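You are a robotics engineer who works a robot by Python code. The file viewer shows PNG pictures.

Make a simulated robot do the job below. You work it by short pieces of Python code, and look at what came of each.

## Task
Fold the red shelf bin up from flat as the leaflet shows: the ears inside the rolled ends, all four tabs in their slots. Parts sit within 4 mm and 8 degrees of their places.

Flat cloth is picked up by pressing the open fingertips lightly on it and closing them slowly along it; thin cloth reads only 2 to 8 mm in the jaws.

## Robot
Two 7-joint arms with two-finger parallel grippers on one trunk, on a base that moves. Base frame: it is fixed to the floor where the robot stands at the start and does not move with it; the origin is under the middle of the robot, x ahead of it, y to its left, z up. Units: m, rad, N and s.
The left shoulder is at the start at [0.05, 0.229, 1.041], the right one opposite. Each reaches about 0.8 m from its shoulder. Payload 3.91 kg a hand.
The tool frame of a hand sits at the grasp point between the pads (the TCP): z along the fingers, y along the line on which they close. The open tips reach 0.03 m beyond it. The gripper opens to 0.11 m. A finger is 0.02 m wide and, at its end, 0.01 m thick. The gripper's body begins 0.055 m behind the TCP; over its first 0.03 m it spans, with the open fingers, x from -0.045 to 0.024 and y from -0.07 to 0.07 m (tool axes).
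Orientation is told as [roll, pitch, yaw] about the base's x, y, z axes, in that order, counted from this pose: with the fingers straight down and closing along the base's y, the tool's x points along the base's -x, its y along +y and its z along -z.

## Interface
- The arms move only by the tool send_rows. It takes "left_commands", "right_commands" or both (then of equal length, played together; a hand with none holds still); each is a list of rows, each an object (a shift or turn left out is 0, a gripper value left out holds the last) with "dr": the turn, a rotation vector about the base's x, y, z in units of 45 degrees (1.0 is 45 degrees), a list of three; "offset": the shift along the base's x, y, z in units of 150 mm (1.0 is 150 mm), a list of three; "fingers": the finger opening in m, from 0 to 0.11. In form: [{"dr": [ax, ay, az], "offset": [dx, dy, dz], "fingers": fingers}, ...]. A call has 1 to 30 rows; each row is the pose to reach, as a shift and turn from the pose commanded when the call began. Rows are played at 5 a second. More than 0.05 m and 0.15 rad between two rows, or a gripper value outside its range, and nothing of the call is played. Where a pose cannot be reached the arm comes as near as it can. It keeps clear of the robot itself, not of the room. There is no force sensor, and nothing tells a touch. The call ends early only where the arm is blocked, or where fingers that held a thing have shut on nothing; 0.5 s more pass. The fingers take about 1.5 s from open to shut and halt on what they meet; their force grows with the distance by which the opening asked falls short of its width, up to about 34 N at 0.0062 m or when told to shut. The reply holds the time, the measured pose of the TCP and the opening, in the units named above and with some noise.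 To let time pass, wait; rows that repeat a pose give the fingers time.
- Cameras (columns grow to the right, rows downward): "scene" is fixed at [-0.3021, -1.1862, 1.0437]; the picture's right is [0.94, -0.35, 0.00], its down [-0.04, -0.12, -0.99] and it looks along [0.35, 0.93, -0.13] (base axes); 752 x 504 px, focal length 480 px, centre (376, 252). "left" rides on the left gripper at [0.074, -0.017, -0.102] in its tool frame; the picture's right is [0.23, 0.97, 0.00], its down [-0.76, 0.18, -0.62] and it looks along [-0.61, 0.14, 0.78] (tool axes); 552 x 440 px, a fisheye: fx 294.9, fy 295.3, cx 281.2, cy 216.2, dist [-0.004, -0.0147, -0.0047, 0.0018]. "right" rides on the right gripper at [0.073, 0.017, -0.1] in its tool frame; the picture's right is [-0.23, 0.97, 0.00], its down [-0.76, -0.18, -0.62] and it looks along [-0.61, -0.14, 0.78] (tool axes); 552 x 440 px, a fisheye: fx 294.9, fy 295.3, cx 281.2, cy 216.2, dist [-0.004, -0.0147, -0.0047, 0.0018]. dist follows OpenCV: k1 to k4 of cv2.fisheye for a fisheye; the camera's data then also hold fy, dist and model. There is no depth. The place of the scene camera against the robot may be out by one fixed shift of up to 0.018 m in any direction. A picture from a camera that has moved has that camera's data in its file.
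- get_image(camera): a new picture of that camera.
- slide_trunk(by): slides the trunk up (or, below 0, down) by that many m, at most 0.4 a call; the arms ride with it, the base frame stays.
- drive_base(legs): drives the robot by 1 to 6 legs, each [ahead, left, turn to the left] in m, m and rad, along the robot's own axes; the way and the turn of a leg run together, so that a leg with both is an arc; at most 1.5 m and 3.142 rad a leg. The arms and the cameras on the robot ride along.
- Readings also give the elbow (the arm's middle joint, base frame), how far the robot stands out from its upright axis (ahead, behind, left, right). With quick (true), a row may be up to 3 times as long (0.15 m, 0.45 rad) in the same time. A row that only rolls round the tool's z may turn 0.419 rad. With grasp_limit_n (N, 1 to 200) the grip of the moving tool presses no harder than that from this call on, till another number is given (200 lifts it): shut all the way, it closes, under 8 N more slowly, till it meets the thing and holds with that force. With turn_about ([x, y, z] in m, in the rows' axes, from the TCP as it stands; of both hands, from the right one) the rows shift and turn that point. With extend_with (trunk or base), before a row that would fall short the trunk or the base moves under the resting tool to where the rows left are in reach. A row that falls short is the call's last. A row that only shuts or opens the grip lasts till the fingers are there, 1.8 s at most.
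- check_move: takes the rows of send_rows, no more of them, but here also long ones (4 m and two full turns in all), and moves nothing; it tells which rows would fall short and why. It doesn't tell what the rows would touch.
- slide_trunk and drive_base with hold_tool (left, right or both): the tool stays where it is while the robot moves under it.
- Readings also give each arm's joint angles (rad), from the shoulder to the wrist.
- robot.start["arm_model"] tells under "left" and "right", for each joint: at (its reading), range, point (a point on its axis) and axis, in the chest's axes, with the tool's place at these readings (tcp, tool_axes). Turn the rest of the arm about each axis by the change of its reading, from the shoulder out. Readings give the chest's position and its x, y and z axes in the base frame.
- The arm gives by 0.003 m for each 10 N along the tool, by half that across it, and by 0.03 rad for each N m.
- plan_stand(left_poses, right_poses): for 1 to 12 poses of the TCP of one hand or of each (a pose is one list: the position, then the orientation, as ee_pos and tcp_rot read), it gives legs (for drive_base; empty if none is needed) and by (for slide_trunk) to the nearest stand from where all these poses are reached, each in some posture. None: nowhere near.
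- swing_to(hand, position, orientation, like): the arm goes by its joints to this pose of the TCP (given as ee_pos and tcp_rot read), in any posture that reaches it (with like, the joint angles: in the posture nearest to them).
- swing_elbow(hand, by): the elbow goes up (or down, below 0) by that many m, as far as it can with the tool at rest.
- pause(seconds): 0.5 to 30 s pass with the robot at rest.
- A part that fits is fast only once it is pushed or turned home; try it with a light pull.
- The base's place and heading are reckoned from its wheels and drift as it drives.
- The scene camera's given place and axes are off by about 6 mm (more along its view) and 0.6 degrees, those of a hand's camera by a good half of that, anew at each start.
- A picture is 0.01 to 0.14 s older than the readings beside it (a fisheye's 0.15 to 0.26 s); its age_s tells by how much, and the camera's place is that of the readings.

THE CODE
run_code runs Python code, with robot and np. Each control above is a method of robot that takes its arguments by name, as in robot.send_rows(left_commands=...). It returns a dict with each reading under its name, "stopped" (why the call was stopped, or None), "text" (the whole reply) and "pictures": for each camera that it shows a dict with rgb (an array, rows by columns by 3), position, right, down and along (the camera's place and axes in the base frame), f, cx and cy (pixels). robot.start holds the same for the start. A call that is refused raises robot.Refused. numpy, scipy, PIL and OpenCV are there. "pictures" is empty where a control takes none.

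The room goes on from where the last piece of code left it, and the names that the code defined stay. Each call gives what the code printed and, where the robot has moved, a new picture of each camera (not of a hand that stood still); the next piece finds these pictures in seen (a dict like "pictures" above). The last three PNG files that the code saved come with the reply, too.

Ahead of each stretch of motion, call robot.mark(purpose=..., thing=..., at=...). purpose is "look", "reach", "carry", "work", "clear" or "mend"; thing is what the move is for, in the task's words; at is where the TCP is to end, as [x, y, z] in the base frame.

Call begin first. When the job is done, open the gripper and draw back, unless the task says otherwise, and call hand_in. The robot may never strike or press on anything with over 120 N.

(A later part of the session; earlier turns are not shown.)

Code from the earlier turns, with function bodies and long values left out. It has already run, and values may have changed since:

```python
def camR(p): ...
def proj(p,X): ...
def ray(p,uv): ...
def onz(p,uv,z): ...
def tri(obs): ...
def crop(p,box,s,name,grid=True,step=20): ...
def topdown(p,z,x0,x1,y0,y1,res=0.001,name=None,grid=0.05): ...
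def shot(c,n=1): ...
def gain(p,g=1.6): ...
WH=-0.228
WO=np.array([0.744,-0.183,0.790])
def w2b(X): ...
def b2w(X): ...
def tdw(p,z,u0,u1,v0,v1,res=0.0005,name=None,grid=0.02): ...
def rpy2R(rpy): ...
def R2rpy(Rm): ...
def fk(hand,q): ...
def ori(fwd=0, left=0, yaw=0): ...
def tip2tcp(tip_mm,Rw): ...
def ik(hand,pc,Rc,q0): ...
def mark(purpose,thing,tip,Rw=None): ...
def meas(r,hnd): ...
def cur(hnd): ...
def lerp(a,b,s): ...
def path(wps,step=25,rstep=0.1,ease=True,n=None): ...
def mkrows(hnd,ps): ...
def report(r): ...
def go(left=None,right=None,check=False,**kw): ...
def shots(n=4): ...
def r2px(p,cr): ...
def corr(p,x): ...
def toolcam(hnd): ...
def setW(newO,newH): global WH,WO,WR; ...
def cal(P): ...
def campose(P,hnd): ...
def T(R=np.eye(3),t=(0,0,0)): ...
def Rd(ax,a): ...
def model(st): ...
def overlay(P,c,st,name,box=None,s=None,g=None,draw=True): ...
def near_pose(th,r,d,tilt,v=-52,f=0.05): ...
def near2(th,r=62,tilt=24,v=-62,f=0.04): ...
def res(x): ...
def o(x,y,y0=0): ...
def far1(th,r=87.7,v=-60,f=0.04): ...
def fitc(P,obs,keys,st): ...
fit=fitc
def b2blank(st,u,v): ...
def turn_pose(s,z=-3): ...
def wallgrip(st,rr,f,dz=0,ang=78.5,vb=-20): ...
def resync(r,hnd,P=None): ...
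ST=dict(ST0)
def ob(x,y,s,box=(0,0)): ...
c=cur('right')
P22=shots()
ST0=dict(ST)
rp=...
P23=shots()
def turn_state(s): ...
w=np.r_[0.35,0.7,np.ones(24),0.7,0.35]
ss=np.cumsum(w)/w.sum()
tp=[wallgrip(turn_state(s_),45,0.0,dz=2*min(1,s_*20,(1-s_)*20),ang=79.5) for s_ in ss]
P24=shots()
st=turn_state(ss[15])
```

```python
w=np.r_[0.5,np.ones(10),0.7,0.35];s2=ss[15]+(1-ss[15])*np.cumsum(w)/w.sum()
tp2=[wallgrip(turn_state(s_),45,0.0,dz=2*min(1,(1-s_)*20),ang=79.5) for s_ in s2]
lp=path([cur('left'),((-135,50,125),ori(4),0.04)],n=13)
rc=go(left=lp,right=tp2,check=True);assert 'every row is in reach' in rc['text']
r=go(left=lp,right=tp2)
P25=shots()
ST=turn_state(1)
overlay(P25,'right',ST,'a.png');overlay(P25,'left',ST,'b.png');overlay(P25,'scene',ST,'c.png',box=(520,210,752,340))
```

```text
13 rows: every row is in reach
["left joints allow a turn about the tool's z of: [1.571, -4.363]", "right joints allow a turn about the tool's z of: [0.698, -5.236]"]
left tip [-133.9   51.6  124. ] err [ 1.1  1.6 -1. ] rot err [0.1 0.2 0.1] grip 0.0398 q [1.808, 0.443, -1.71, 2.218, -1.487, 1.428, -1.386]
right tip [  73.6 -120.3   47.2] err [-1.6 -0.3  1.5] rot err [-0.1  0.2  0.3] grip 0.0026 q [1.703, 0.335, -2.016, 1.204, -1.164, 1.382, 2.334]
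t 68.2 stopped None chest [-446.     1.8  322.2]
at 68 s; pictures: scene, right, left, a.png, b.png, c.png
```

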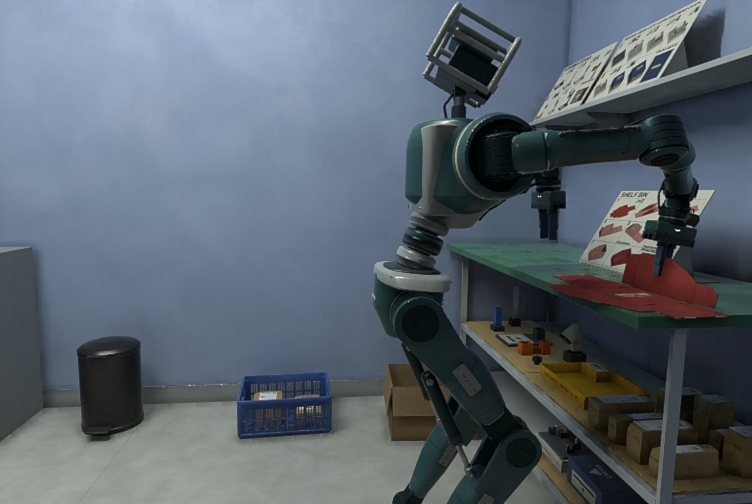

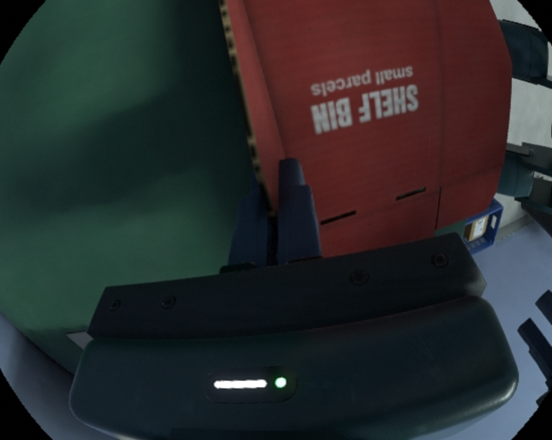

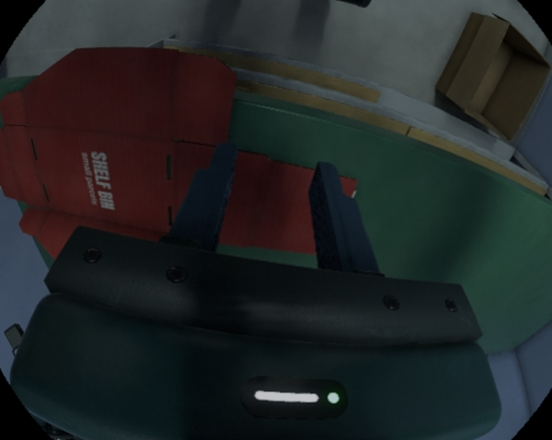

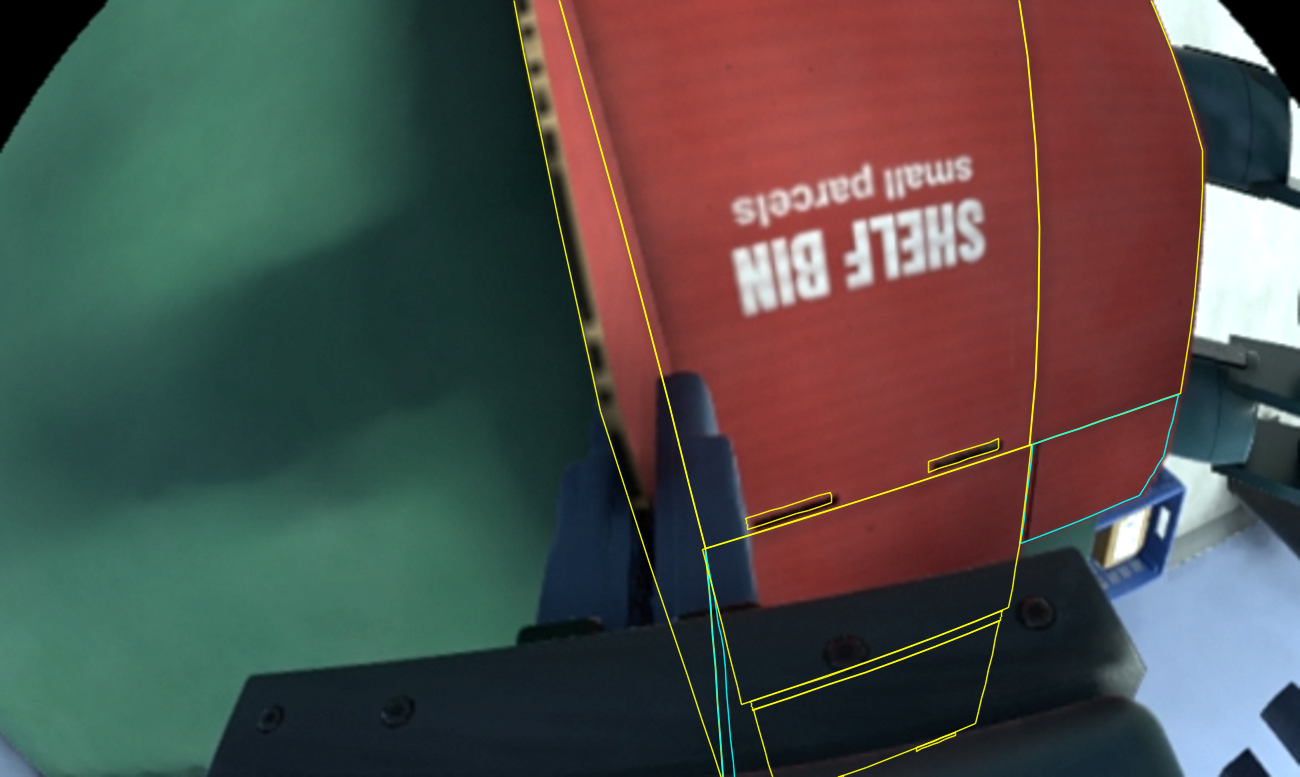

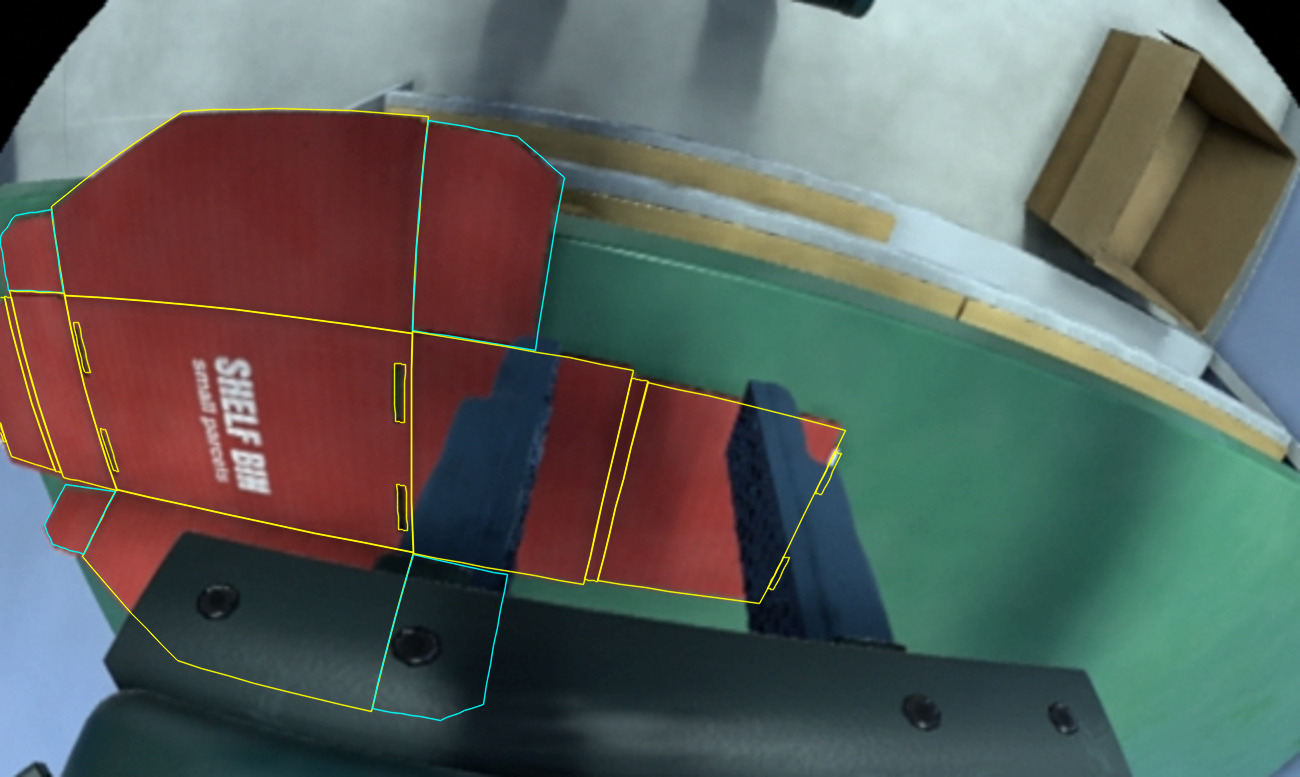

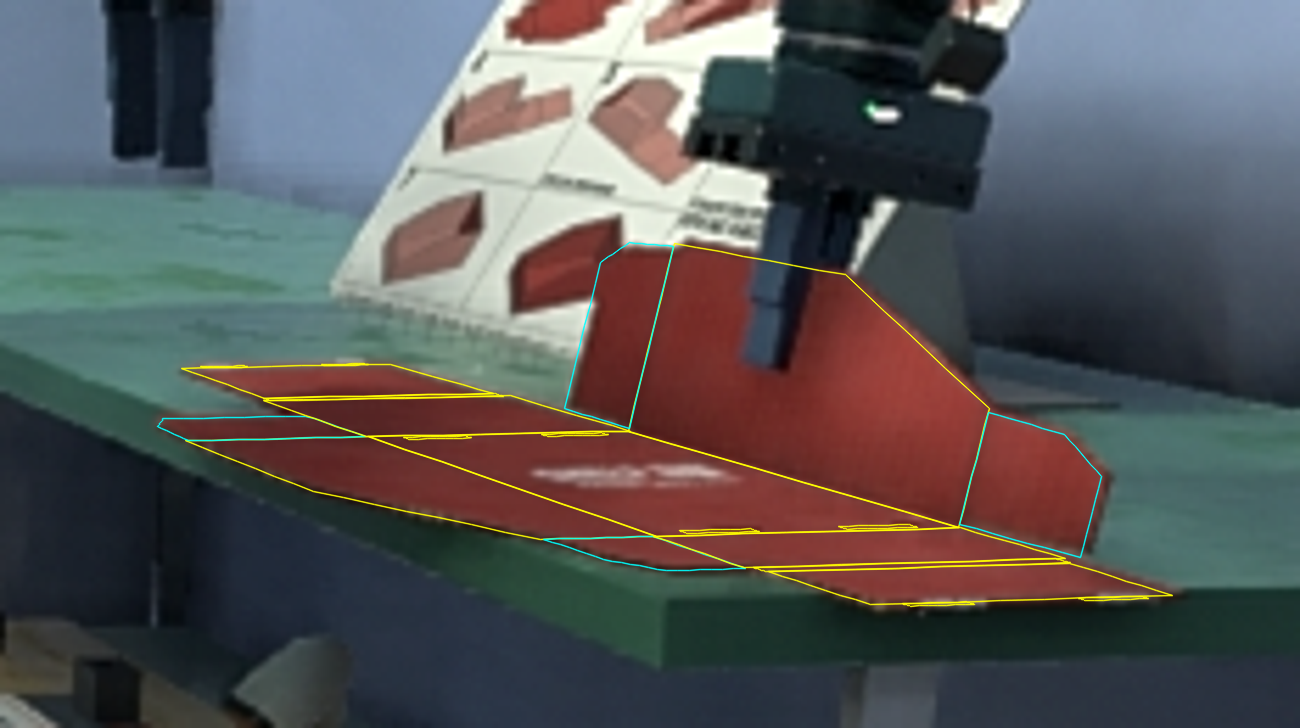

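```python
setW(w2b([-0.001,-0.1405,0]),WH)
ST.update(u=0,v=0,yaw=-180,dz=0.5)
OR=ori(0,0,-180)
def Oy(y): return ori(0,0,y)
c=cur('right')
rp=[(c[0],c[1],0.026)]+path([(c[0],c[1],0.026),wallgrip(ST,75,0.03,ang=79.5,vb=30),wallgrip(ST,85,0.035,ang=79.5,vb=75),((55,-95,75),ori(-4,0,-240),0.055),((24,-100,45),Oy(-188),0.08),((22,-100,12),OR,0.08)],step=24,rstep=0.13)+[((22,-100,z),OR,0.08) for z in(6,2,-1,-2)]
VN=62
n0=near_pose(0,95.5,28,24,VN,0.04)
pre=(np.array([-178,VN+6,25]),ori(16),0.04);pre2=(n0[0]+[-10,0,3],n0[1],0.04)
lp=path([cur('left'),pre,pre2,n0],step=18)
lp=[cur('left')]*(len(rp)-len(lp))+lp
go(left=lp,right=rp,check=True)
```

```text
23 rows: every row is in reach
at 68 s; pictures: scene
```

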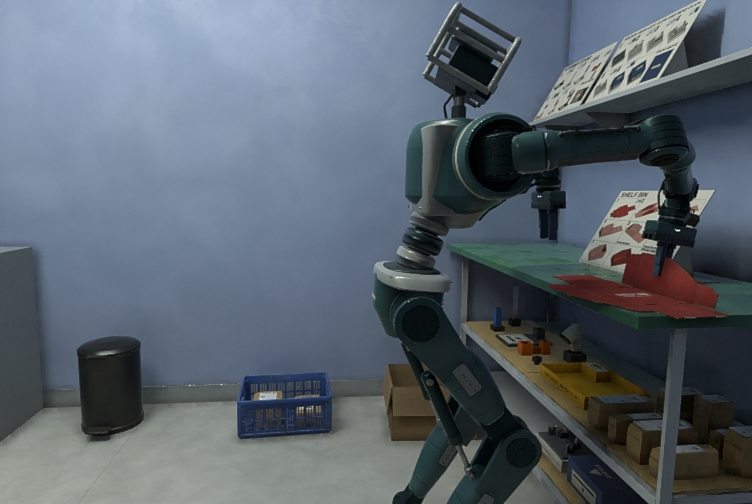

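```python
def gboxes(hnd,f):
    w=f*500;cy=-17 if hnd=='left' else 17
    B={'body':((-45,-70,-150),(24,70,-85)),'cam':((52,cy-18,-155),(98,cy+18,-112)),'wrist':((-42,-42,-262),(42,42,-150))}
    for sg in(1,-1):
        for n,t,z0,z1 in(('tip',10,-25,0),('fin',15,-85,-25)):
            ys=sorted([sg*w,sg*(w+t)]);B[n+'%+d'%sg]=((-10,ys[0],z0),(10,ys[1],z1))
    return {k:(np.array(a,float),np.array(b,float)) for k,(a,b) in B.items()}
def samples(st,skip=()):
    out={}
    for n,p in model(st).items():
        if n[0]=='s' or n in skip: continue
        e=np.concatenate([np.linspace(p[i],p[(i+1)%len(p)],max(2,int(np.linalg.norm(p[i]-p[(i+1)%len(p)])/2.5))) for i in range(len(p))]);c=p.mean(0)
        out[n]=np.concatenate([c+(e-c)*s for s in np.linspace(1,0.05,14)])
    return out
def bdist(X,lo,hi):
    d=np.maximum(lo-X,X-hi);return np.where((d<0).all(1),d.max(1),np.linalg.norm(np.maximum(d,0),axis=1))
def clear(hnd,pose,sm):
    best=(1e9,'','')
    for n,X in sm.items():
        Xt=(X-np.array(pose[0],float))@pose[1]
        for k,(lo,hi) in gboxes(hnd,pose[2]).items():
            d=bdist(Xt,lo,hi).min()-1.5
            if d<best[0]:best=(round(float(d),1),k,n)
    return best
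def showclear(hnd,ps,st,skip=(),sub=2):
    sm=samples(st,skip);prev=cur(hnd);out=[]
    for p in ps:
        out.append(min(clear(hnd,lerp(prev,p,s),sm) for s in np.arange(1,sub+1)/sub));prev=p
    print(hnd,' | '.join('%g %s %s'%x for x in out));return min(x[0] for x in out)
def hh(lp_,rp_):
    best=1e9
    for k,(lo,hi) in gboxes('left',lp_[2]).items():
        X=np.stack(np.meshgrid(*[np.linspace(a,b,7) for a,b in zip(lo,hi)]),-1).reshape(-1,3)@lp_[1].T+lp_[0]
        Xt=(X-np.array(rp_[0],float))@rp_[1]
        for k2,(lo2,hi2) in gboxes('right',rp_[2]).items(): best=min(best,bdist(Xt,lo2,hi2).min())
    return round(float(best))
a=showclear('right',rp[1:-4],ST,sub=1);b=showclear('left',lp,ST)
if a>5 and b>0.5:
    mark('reach','floor panel and second side wall of the shelf bin',n0[0],n0[1])
    r=go(left=lp,right=rp)
    P26=shots();print(campose(P26,'left'),campose(P26,'right'))
    overlay(P26,'right',ST,'a.png');overlay(P26,'left',ST,'b.png')
```

```text
right 11.1 tip+1 N | 12.3 tip+1 N | 13.5 tip+1 N | 15.2 tip+1 N | 22 tip-1 N | 17.1 tip-1 N | 12.3 tip-1 N | 8.7 tip-1 N | 5.6 tip-1 N | 1.2 tip-1 N | -0.8 tip-1 N | 0.4 tip-1 N | 6.7 tip-1 N | 14 tip-1 N | 22.2 tip-1 N | 31.1 tip-1 N | 20.9 tip+1 fA | 9 tip-1 floor
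left 121.4 tip-1 eBF | 121.4 tip-1 eBF | 121.4 tip-1 eBF | 121.4 tip-1 eBF | 121.4 tip-1 eBF | 121.4 tip-1 eBF | 121.4 tip-1 eBF | 121.4 tip-1 eBF | 121.4 tip-1 eBF | 115.9 tip-1 eBF | 105.1 tip-1 eBF | 94.3 tip-1 eBF | 83.5 tip-1 eBF | 72.8 tip-1 F | 62.6 tip-1 F | 52.9 tip-1 F | 43.5 tip-1 F | 34.4 tip+1 F | 25.1 tip+1 F | 9.1 tip-1 F | 3.5 tip+1 F | 6.4 tip-1 F | 1.4 fin+1 F
at 68 s; pictures: none, as the robot has not moved
```

```python
rp=[(c[0],c[1],0.026)]+path([(c[0],c[1],0.026),wallgrip(ST,78,0.03,ang=79.5,vb=30),wallgrip(ST,90,0.035,ang=79.5,vb=75),((50,-98,86),ori(-4,0,-245),0.05),((25,-100,70),Oy(-200),0.075),((22,-100,40),Oy(-184),0.08),((22,-100,12),OR,0.08)],step=26,rstep=0.135)+[((22,-100,z),OR,0.08) for z in(6,2,-1,-2)]
lp=path([cur('left'),pre,pre2,n0],step=18)
lp=[cur('left')]*(len(rp)-len(lp))+lp
a=showclear('right',rp[1:-4],ST,sub=1)
assert a>5
mark('reach','floor panel and second side wall of the shelf bin',n0[0],n0[1])
r=go(left=lp,right=rp)
P26=shots();print(campose(P26,'left'),campose(P26,'right'))
overlay(P26,'right',ST,'a.png');overlay(P26,'left',ST,'b.png')
```

```text
right 11.1 tip+1 N | 12.4 fin+1 N | 13.6 tip+1 N | 17.3 tip-1 N | 24.4 tip-1 N | 20 tip-1 N | 18.2 tip-1 N | 17.3 tip-1 N | 15.6 tip-1 N | 14.7 tip-1 N | 12.9 tip-1 N | 12.9 tip-1 N | 17.6 tip-1 N | 25.1 tip-1 N | 30.1 tip-1 N | 34.6 tip-1 N | 21.6 tip+1 fA | 9 tip+1 fA
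["left joints allow a turn about the tool's z of: [2.269, -4.538]", "right joints allow a turn about the tool's z of: [2.094, -3.84]"]
left tip [-158.8   63.1  -33.2] err [ 1.4  1.1 -4.6] rot err [ 0.1 -0.   0.2] grip 0.0398 q [1.508, -0.208, -2.061, 1.95, -2.15, 1.426, -0.826]
right tip [ 21.2 -99.1   2.8] err [-0.8  0.9  4.8] rot err [-0.1 -0.2 -0.1] grip 0.079 q [1.714, 0.81, -2.089, 1.724, -1.534, 1.147, 0.887]
t 73.6 stopped None chest [-446.3  142.6  323.7]
[-158.932    63.1742  -31.2651] [ 19.5765 -98.9083   2.0271]
at 74 s; pictures: scene, right, left, a.png, b.png
```

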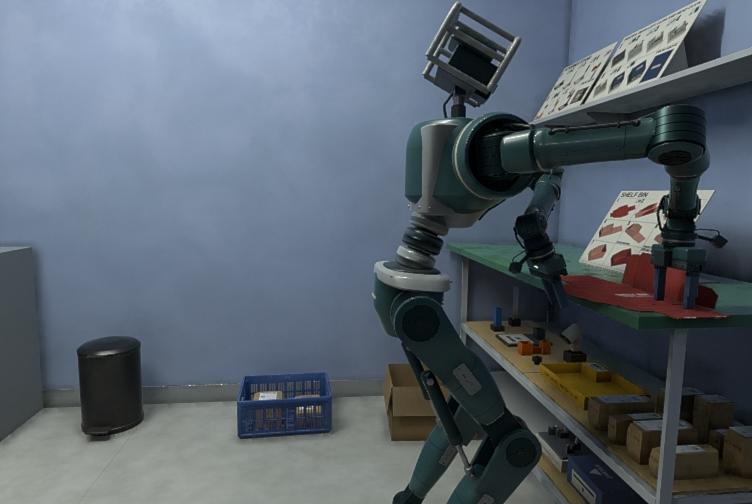

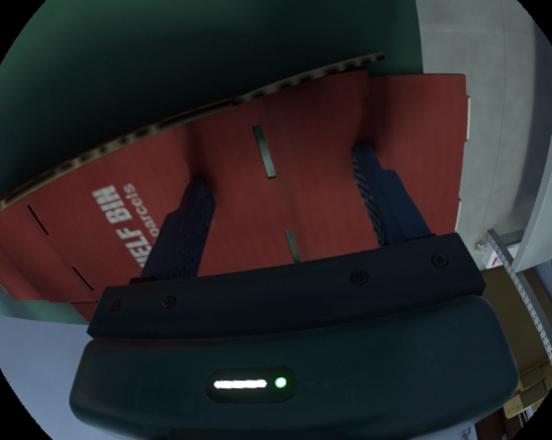

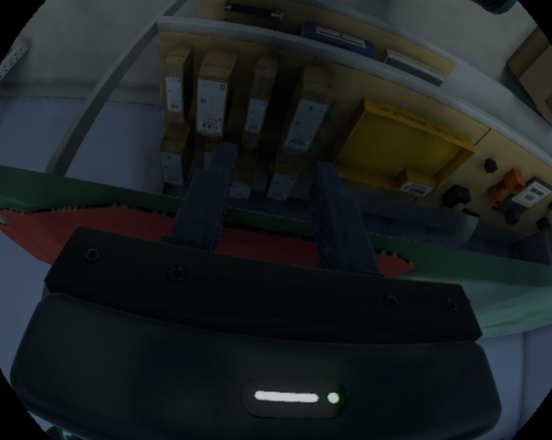

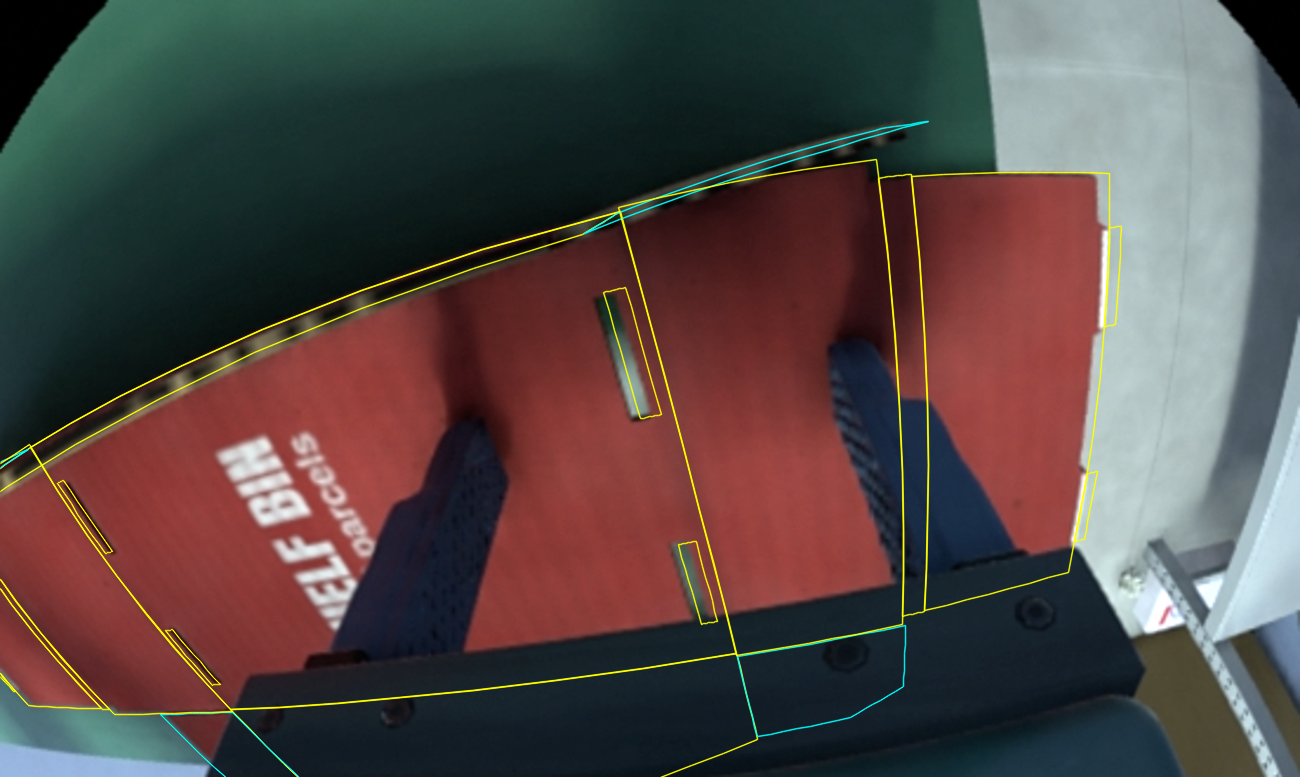

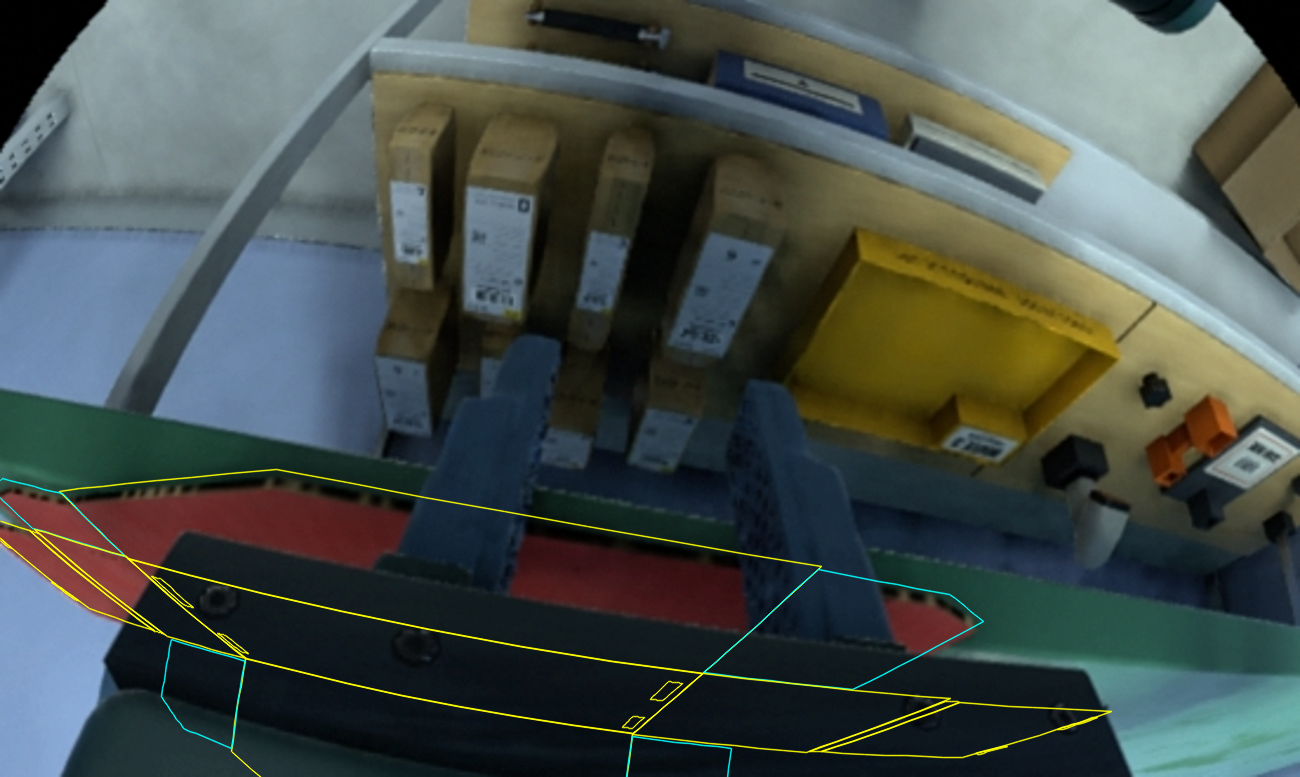

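```python
ST.update(v=2,N=78.5)
def n1(th,r,d,tl=24): return near_pose(th,r,d,tl,VN,0.04)
arc=[n1(0,92.5,20)]+[n1(th,np.interp(th,[0,30,70],[92,91.5,91.5]),np.interp(th,[0,30,66],[18,18,30])) for th in (3,8,15,23,32,41,50,58)]+[n1(66,92,30)]
arc+=[near2(th,63,np.interp(th,[66,146],[24,0]),VN) for th in (78,90,102,114,125,135,142,146)]
rc=go(left=arc,check=True);print([hh(p,cur('right')) for p in arc[8:]])
assert 'every row is in reach' in rc['text']
mark('work','second side wall of the shelf bin',arc[-1][0])
r=go(left=arc)
P27=shots();print(campose(P27,'left')-arc[-1][0])
st=dict(ST,F=146,eFF=-17,eBF=-17)
overlay(P27,'left',st,'a.png');overlay(P27,'right',st,'b.png');overlay(P27,'scene',st,'c.png',box=(520,210,752,340))
```

```text
18 rows: every row is in reach
[87, 75, 60, 43, 29, 22, 22, 22, 22, 22]
["left joints allow a turn about the tool's z of: [1.222, -4.712]"]
left tip [-24.8  63.6  38.3] err [0.8 1.6 0.8] rot err [-0.2  0.2  0. ] grip 0.0398 q [1.55, 0.0, -1.754, 1.424, -1.562, 1.384, -1.719]
right tip [ 22.3 -97.5   3.3] err [0.3 2.5 5.3] rot err [-0.  -0.2 -0. ] grip 0.0791 q [1.712, 0.805, -2.087, 1.719, -1.532, 1.145, 0.885]
t 77.6 stopped None chest [-446.1  142.9  323.5]
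[1.5624 0.8793 0.1686]
at 78 s; pictures: scene, left, a.png, b.png, c.png
```

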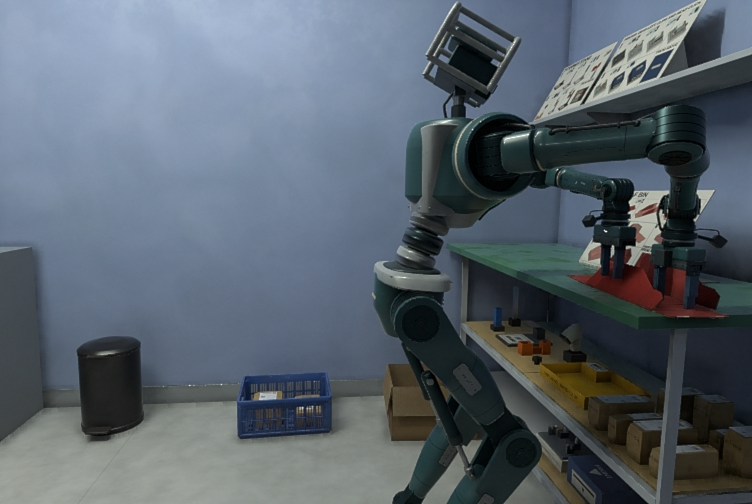

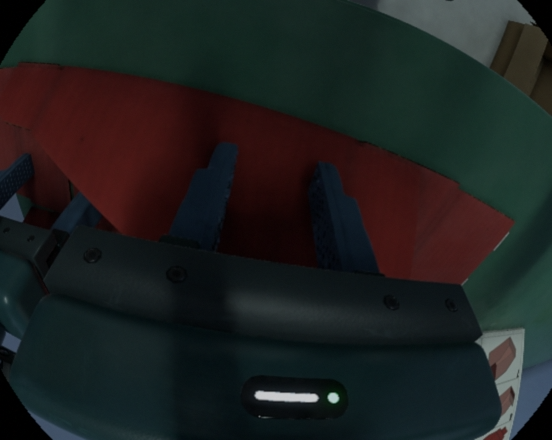

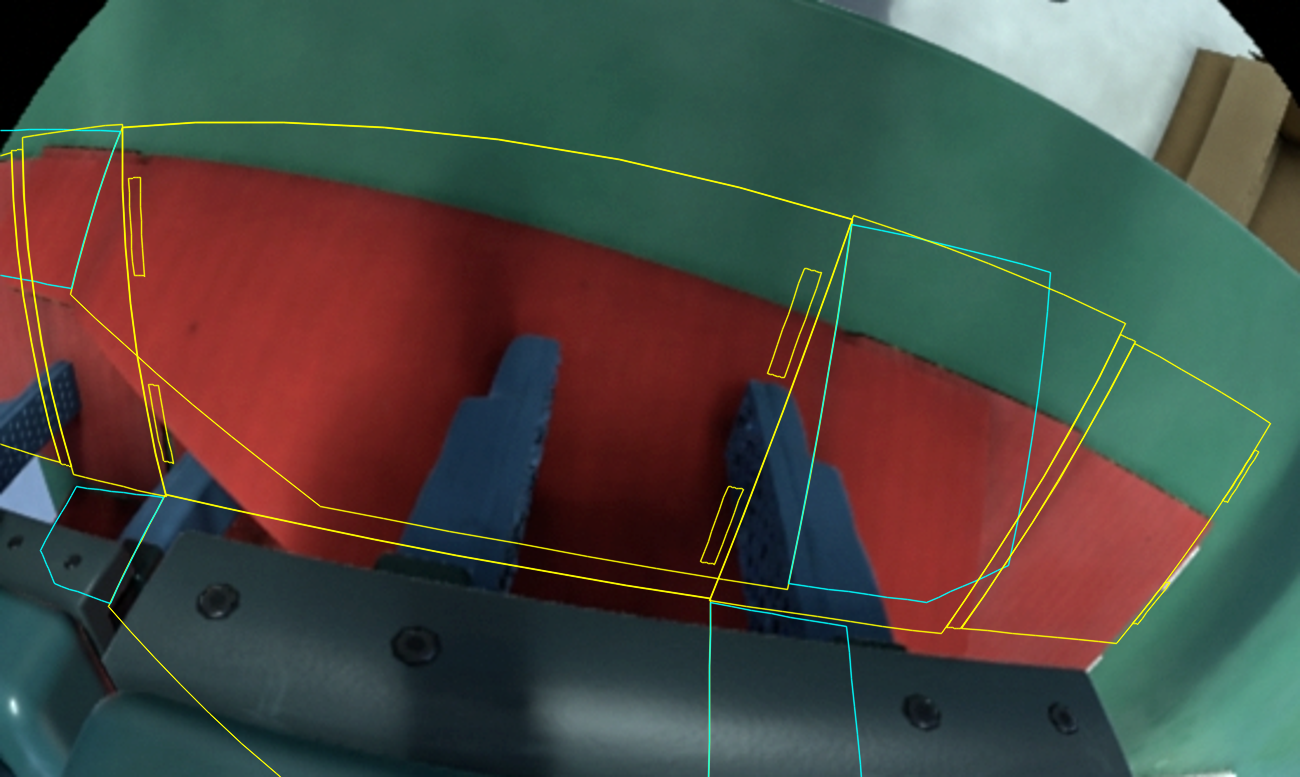

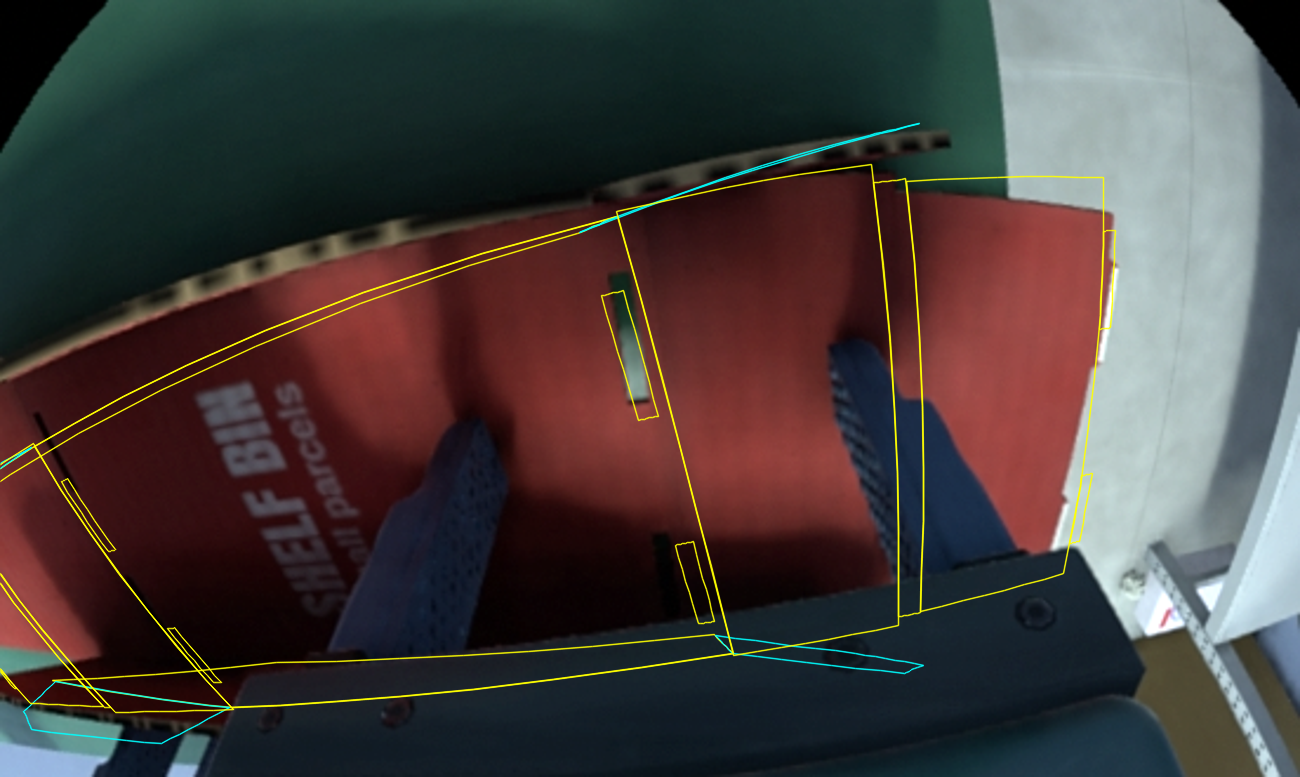

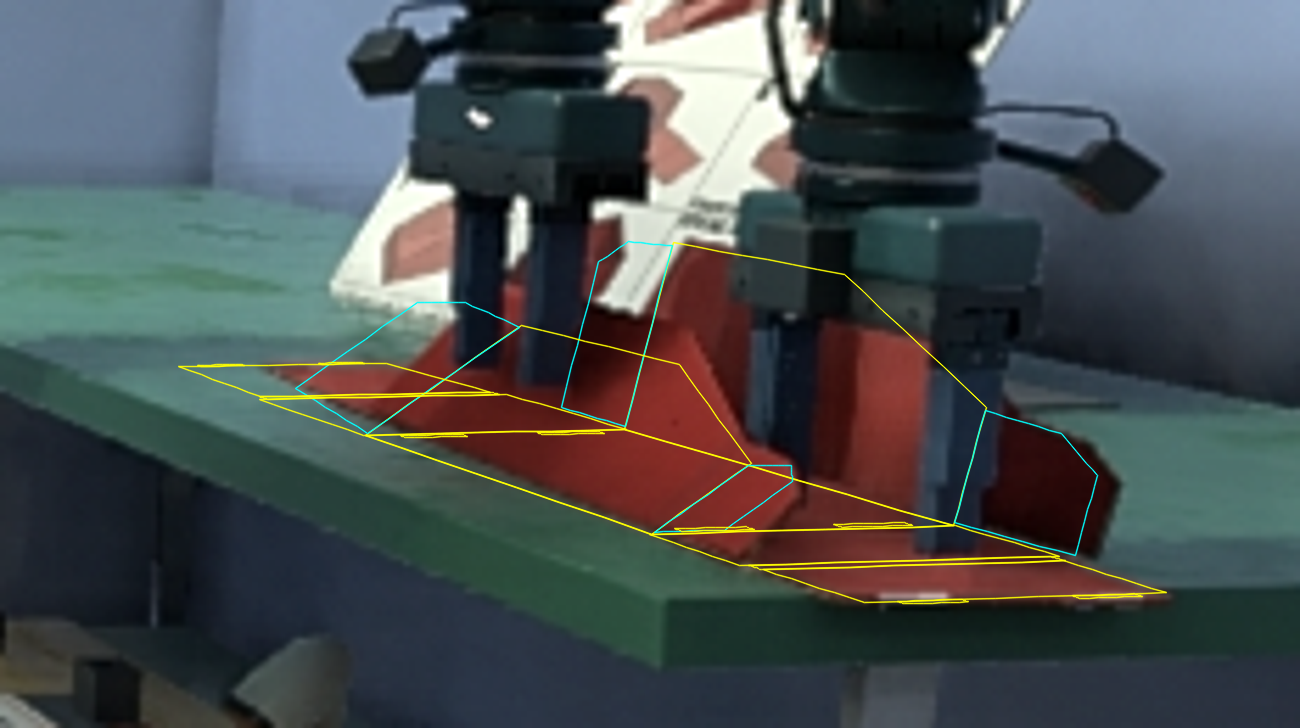

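```python
ks=1300/232
obs=[('right','sFN','c',o(629,339)),('right','sFF','c',o(666,578)),('right','sBN','c',o(53,446)),('right','fC',3,o(1114,212)),('right','tf-1','c',o(1110,316)),
('left','bC',2,o(1213,516)),('left','bA',2,o(1080,430)),('left','tb1','c',o(1182,567)),('left','F',3,o(74,306)),('scene','F',2,ob(685,325,ks,(520,210))),('scene','F',3,ob(755,440,ks,(520,210)))]
st=dict(ST,F=130);st.update(fit(P27,obs,['u','v','yaw','F'],st))
overlay(P27,'left',st,'a.png');overlay(P27,'right',st,'b.png');overlay(P27,'scene',st,'c.png',box=(520,210,752,340))
```

```text
{'u': 15.9, 'v': 3.9, 'yaw': -186.5, 'F': 137.3} [ 1.4 -0.5  1.3 -0.8 -0.4  2.8  0.8 -0.3 -0.7 -1.7  1.8  3.5  4.   1.3  0.4  1.2 -1.4 -1.1  1.1  2.4 -2.4  1.1]
at 78 s; pictures: a.png, b.png, c.png
```

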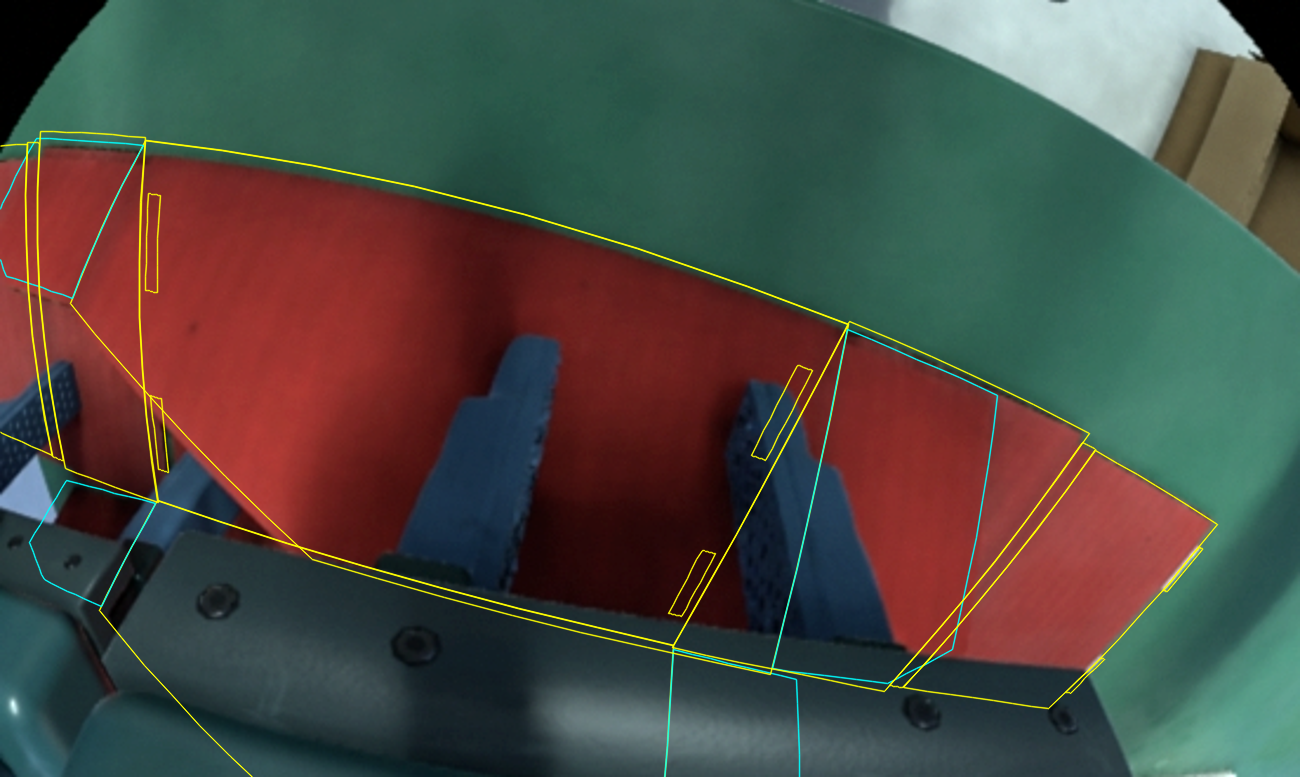

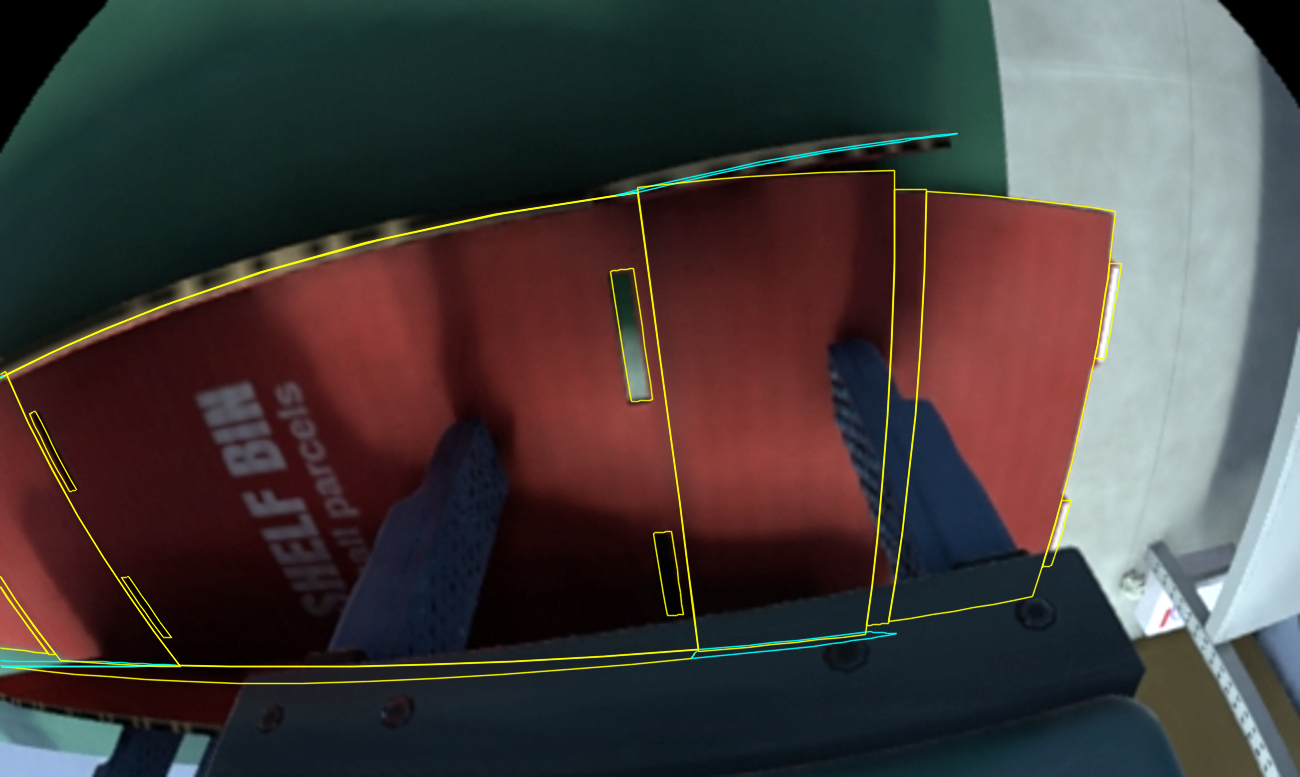

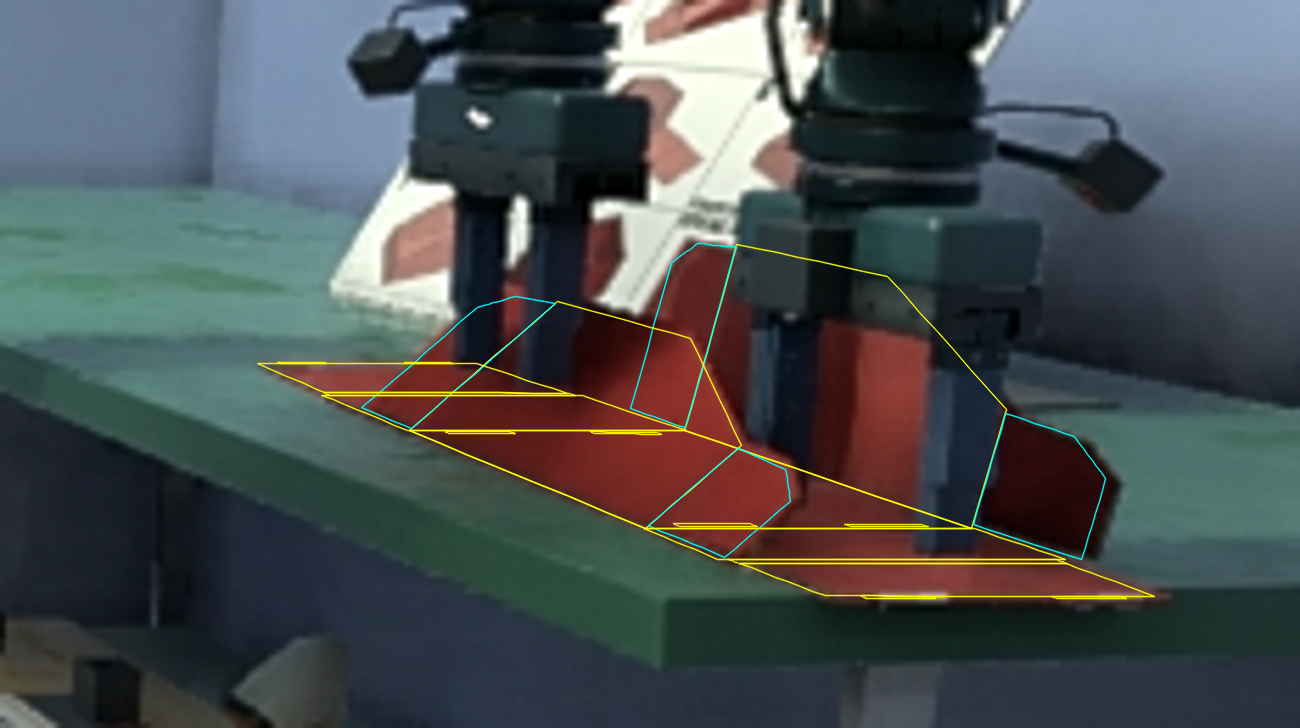

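```python
TW=(WO.copy(),WH)
def recenter(st):
    setW(w2b([st['u']/1000,st['v']/1000,0]),WH+np.radians(st['yaw']+180));st.update(u=0,v=0,yaw=-180)
ST.update(u=16.8,v=3.9,yaw=-186.5);recenter(ST)
print(cur('left')[0],cur('right')[0])
cr=cur('right')
lp=[near2(138,51,0,56),near2(143,52,0,56),near2(147,52,0,56)]
lp[0]=(lp[0][0],Oy(3),0.04)
print(lp[0][0],clear('right',cr,samples(dict(ST,F=148),skip=('floor','fA','fB','fC'))),hh(lp[-1],cr))
r=go(left=lp,right=[(cr[0]+[0,0,-2.5],cr[1],cr[2])])
P28=shots();print(campose(P28,'left')-lp[-1][0])
st=dict(ST,F=146,eFF=-17,eBF=-17)
overlay(P28,'left',st,'a.png');overlay(P28,'scene',st,'c.png',box=(520,210,752,340))
```

```text
[-48.7139  52.9256  37.4727] [  16.9284 -102.6435   -2.    ]
[-40.1033  56.      36.2404] (3.1, 'fin-1', 'F') 19
["left joints allow a turn about the tool's z of: [1.047, -4.887]", "right joints allow a turn about the tool's z of: [2.094, -3.84]"]
left tip [-35.8  56.9  33.8] err [-1.6  0.9  3.2] rot err [-0.1  0.5 -0.1] grip 0.0391 q [1.536, -0.01, -1.756, 1.363, -1.555, 1.386, -1.885]
right tip [  17.1 -100.3    3.3] err [0.1 2.4 7.8] rot err [ 0.2 -0.4 -0.1] grip 0.0789 q [1.71, 0.805, -2.086, 1.716, -1.532, 1.143, 0.883]
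t 78.6 stopped None chest [-476.6   84.9  323.9]
[-0.4672  1.6784  2.3818]
at 79 s; pictures: scene, left, a.png, c.png
```

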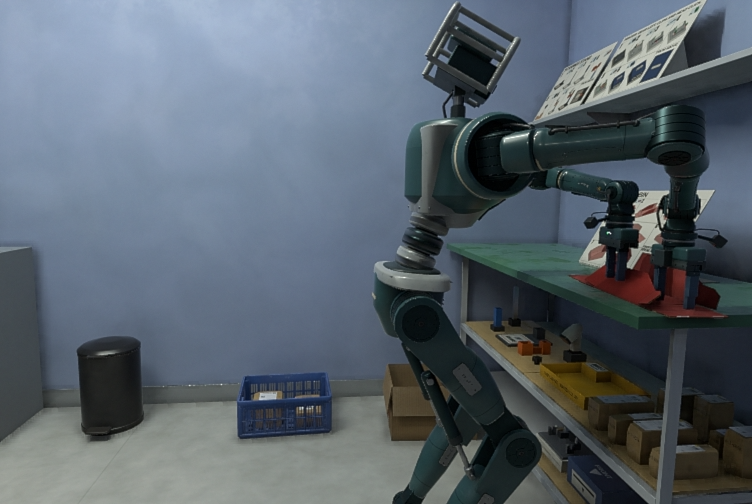

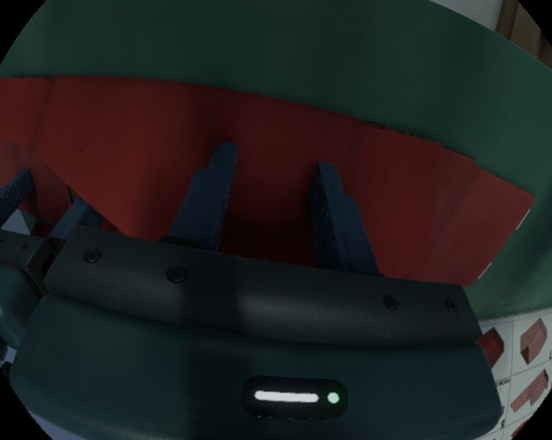

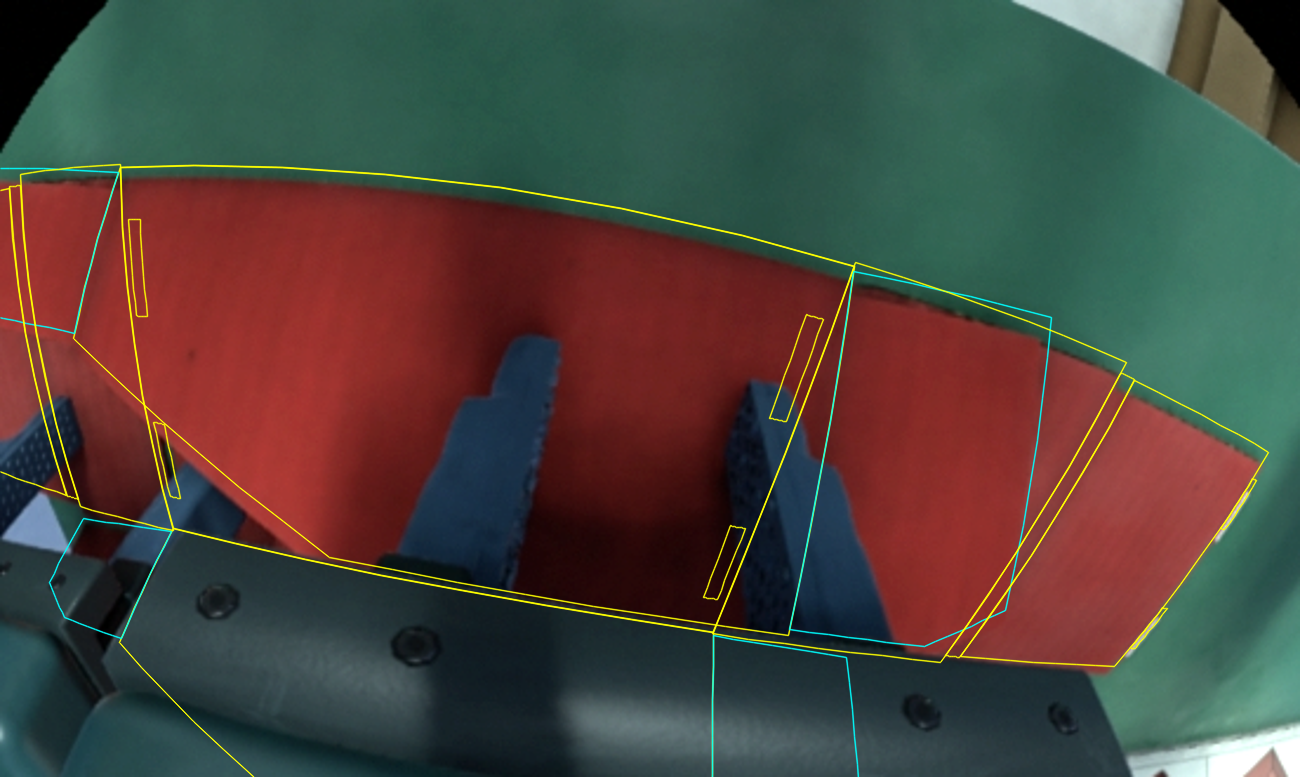

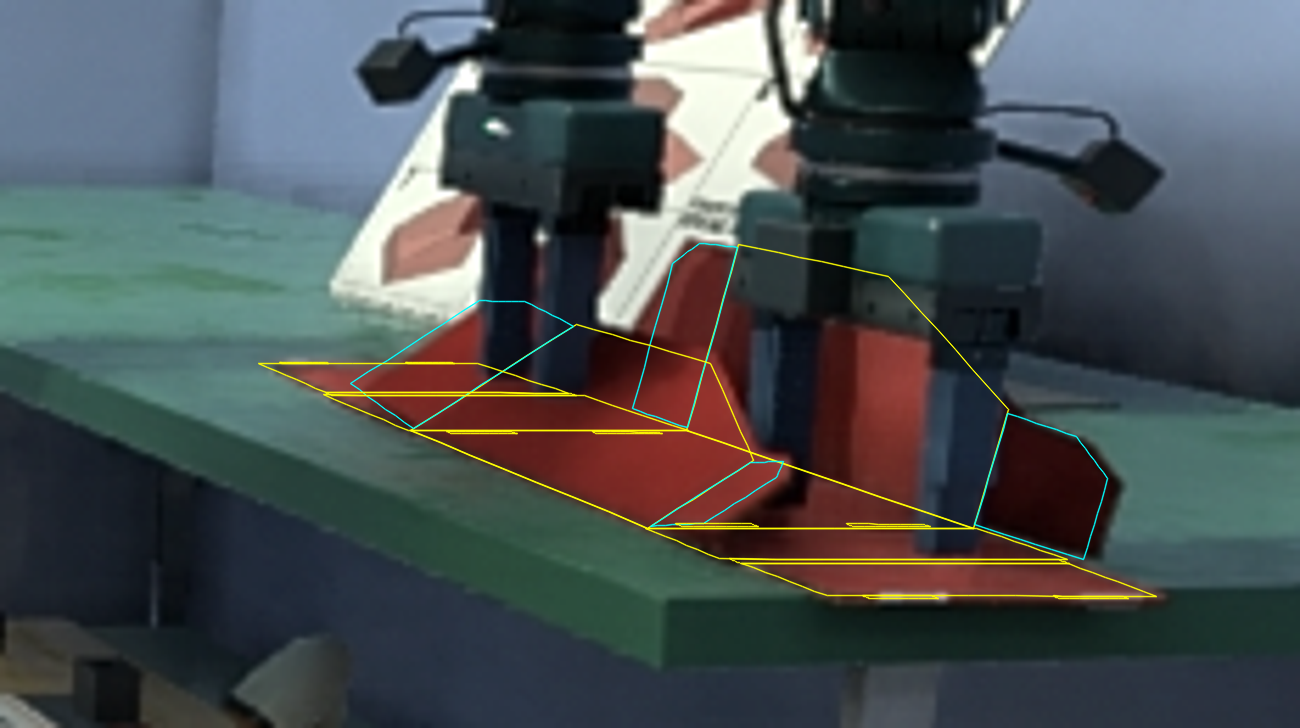

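```python
cr=cur('right')
lp=[near2(148,52,0,56),near2(149,52,0,56),near2(151,53,0,56),near2(154,53,0,56)]
rp=[(cr[0]+[2,0,4],cr[1],cr[2]),((25,-104,0),Oy(-177),0.08),((28,-104,-2),OR,0.08),((27,-104,-4),OR,0.08)]
r=go(left=lp,right=rp)
P29=shots();print(campose(P29,'left')-lp[-1][0])
st=dict(ST,u=2.5,F=148,eFF=-20,eBF=-20)
overlay(P29,'left',st,'a.png');overlay(P29,'scene',st,'c.png',box=(520,210,752,340))
```

```text
["left joints allow a turn about the tool's z of: [1.047, -4.887]", "right joints allow a turn about the tool's z of: [2.094, -3.84]"]
left tip [-32.   57.6  30.6] err [-2.   1.6  5. ] rot err [ 0.   0.3 -0.3] grip 0.0391 q [1.529, -0.017, -1.759, 1.342, -1.56, 1.381, -1.901]
right tip [  25.3 -101.5    3.7] err [-1.7  2.5  7.7] rot err [ 0.  -0.2  0.1] grip 0.0794 q [1.702, 0.794, -2.079, 1.679, -1.518, 1.148, 0.963]
t 80.4 stopped None chest [-477.1   84.9  324. ]
[-0.9512  0.3599  5.15  ]
at 81 s; pictures: scene, right, left, a.png, c.png
```

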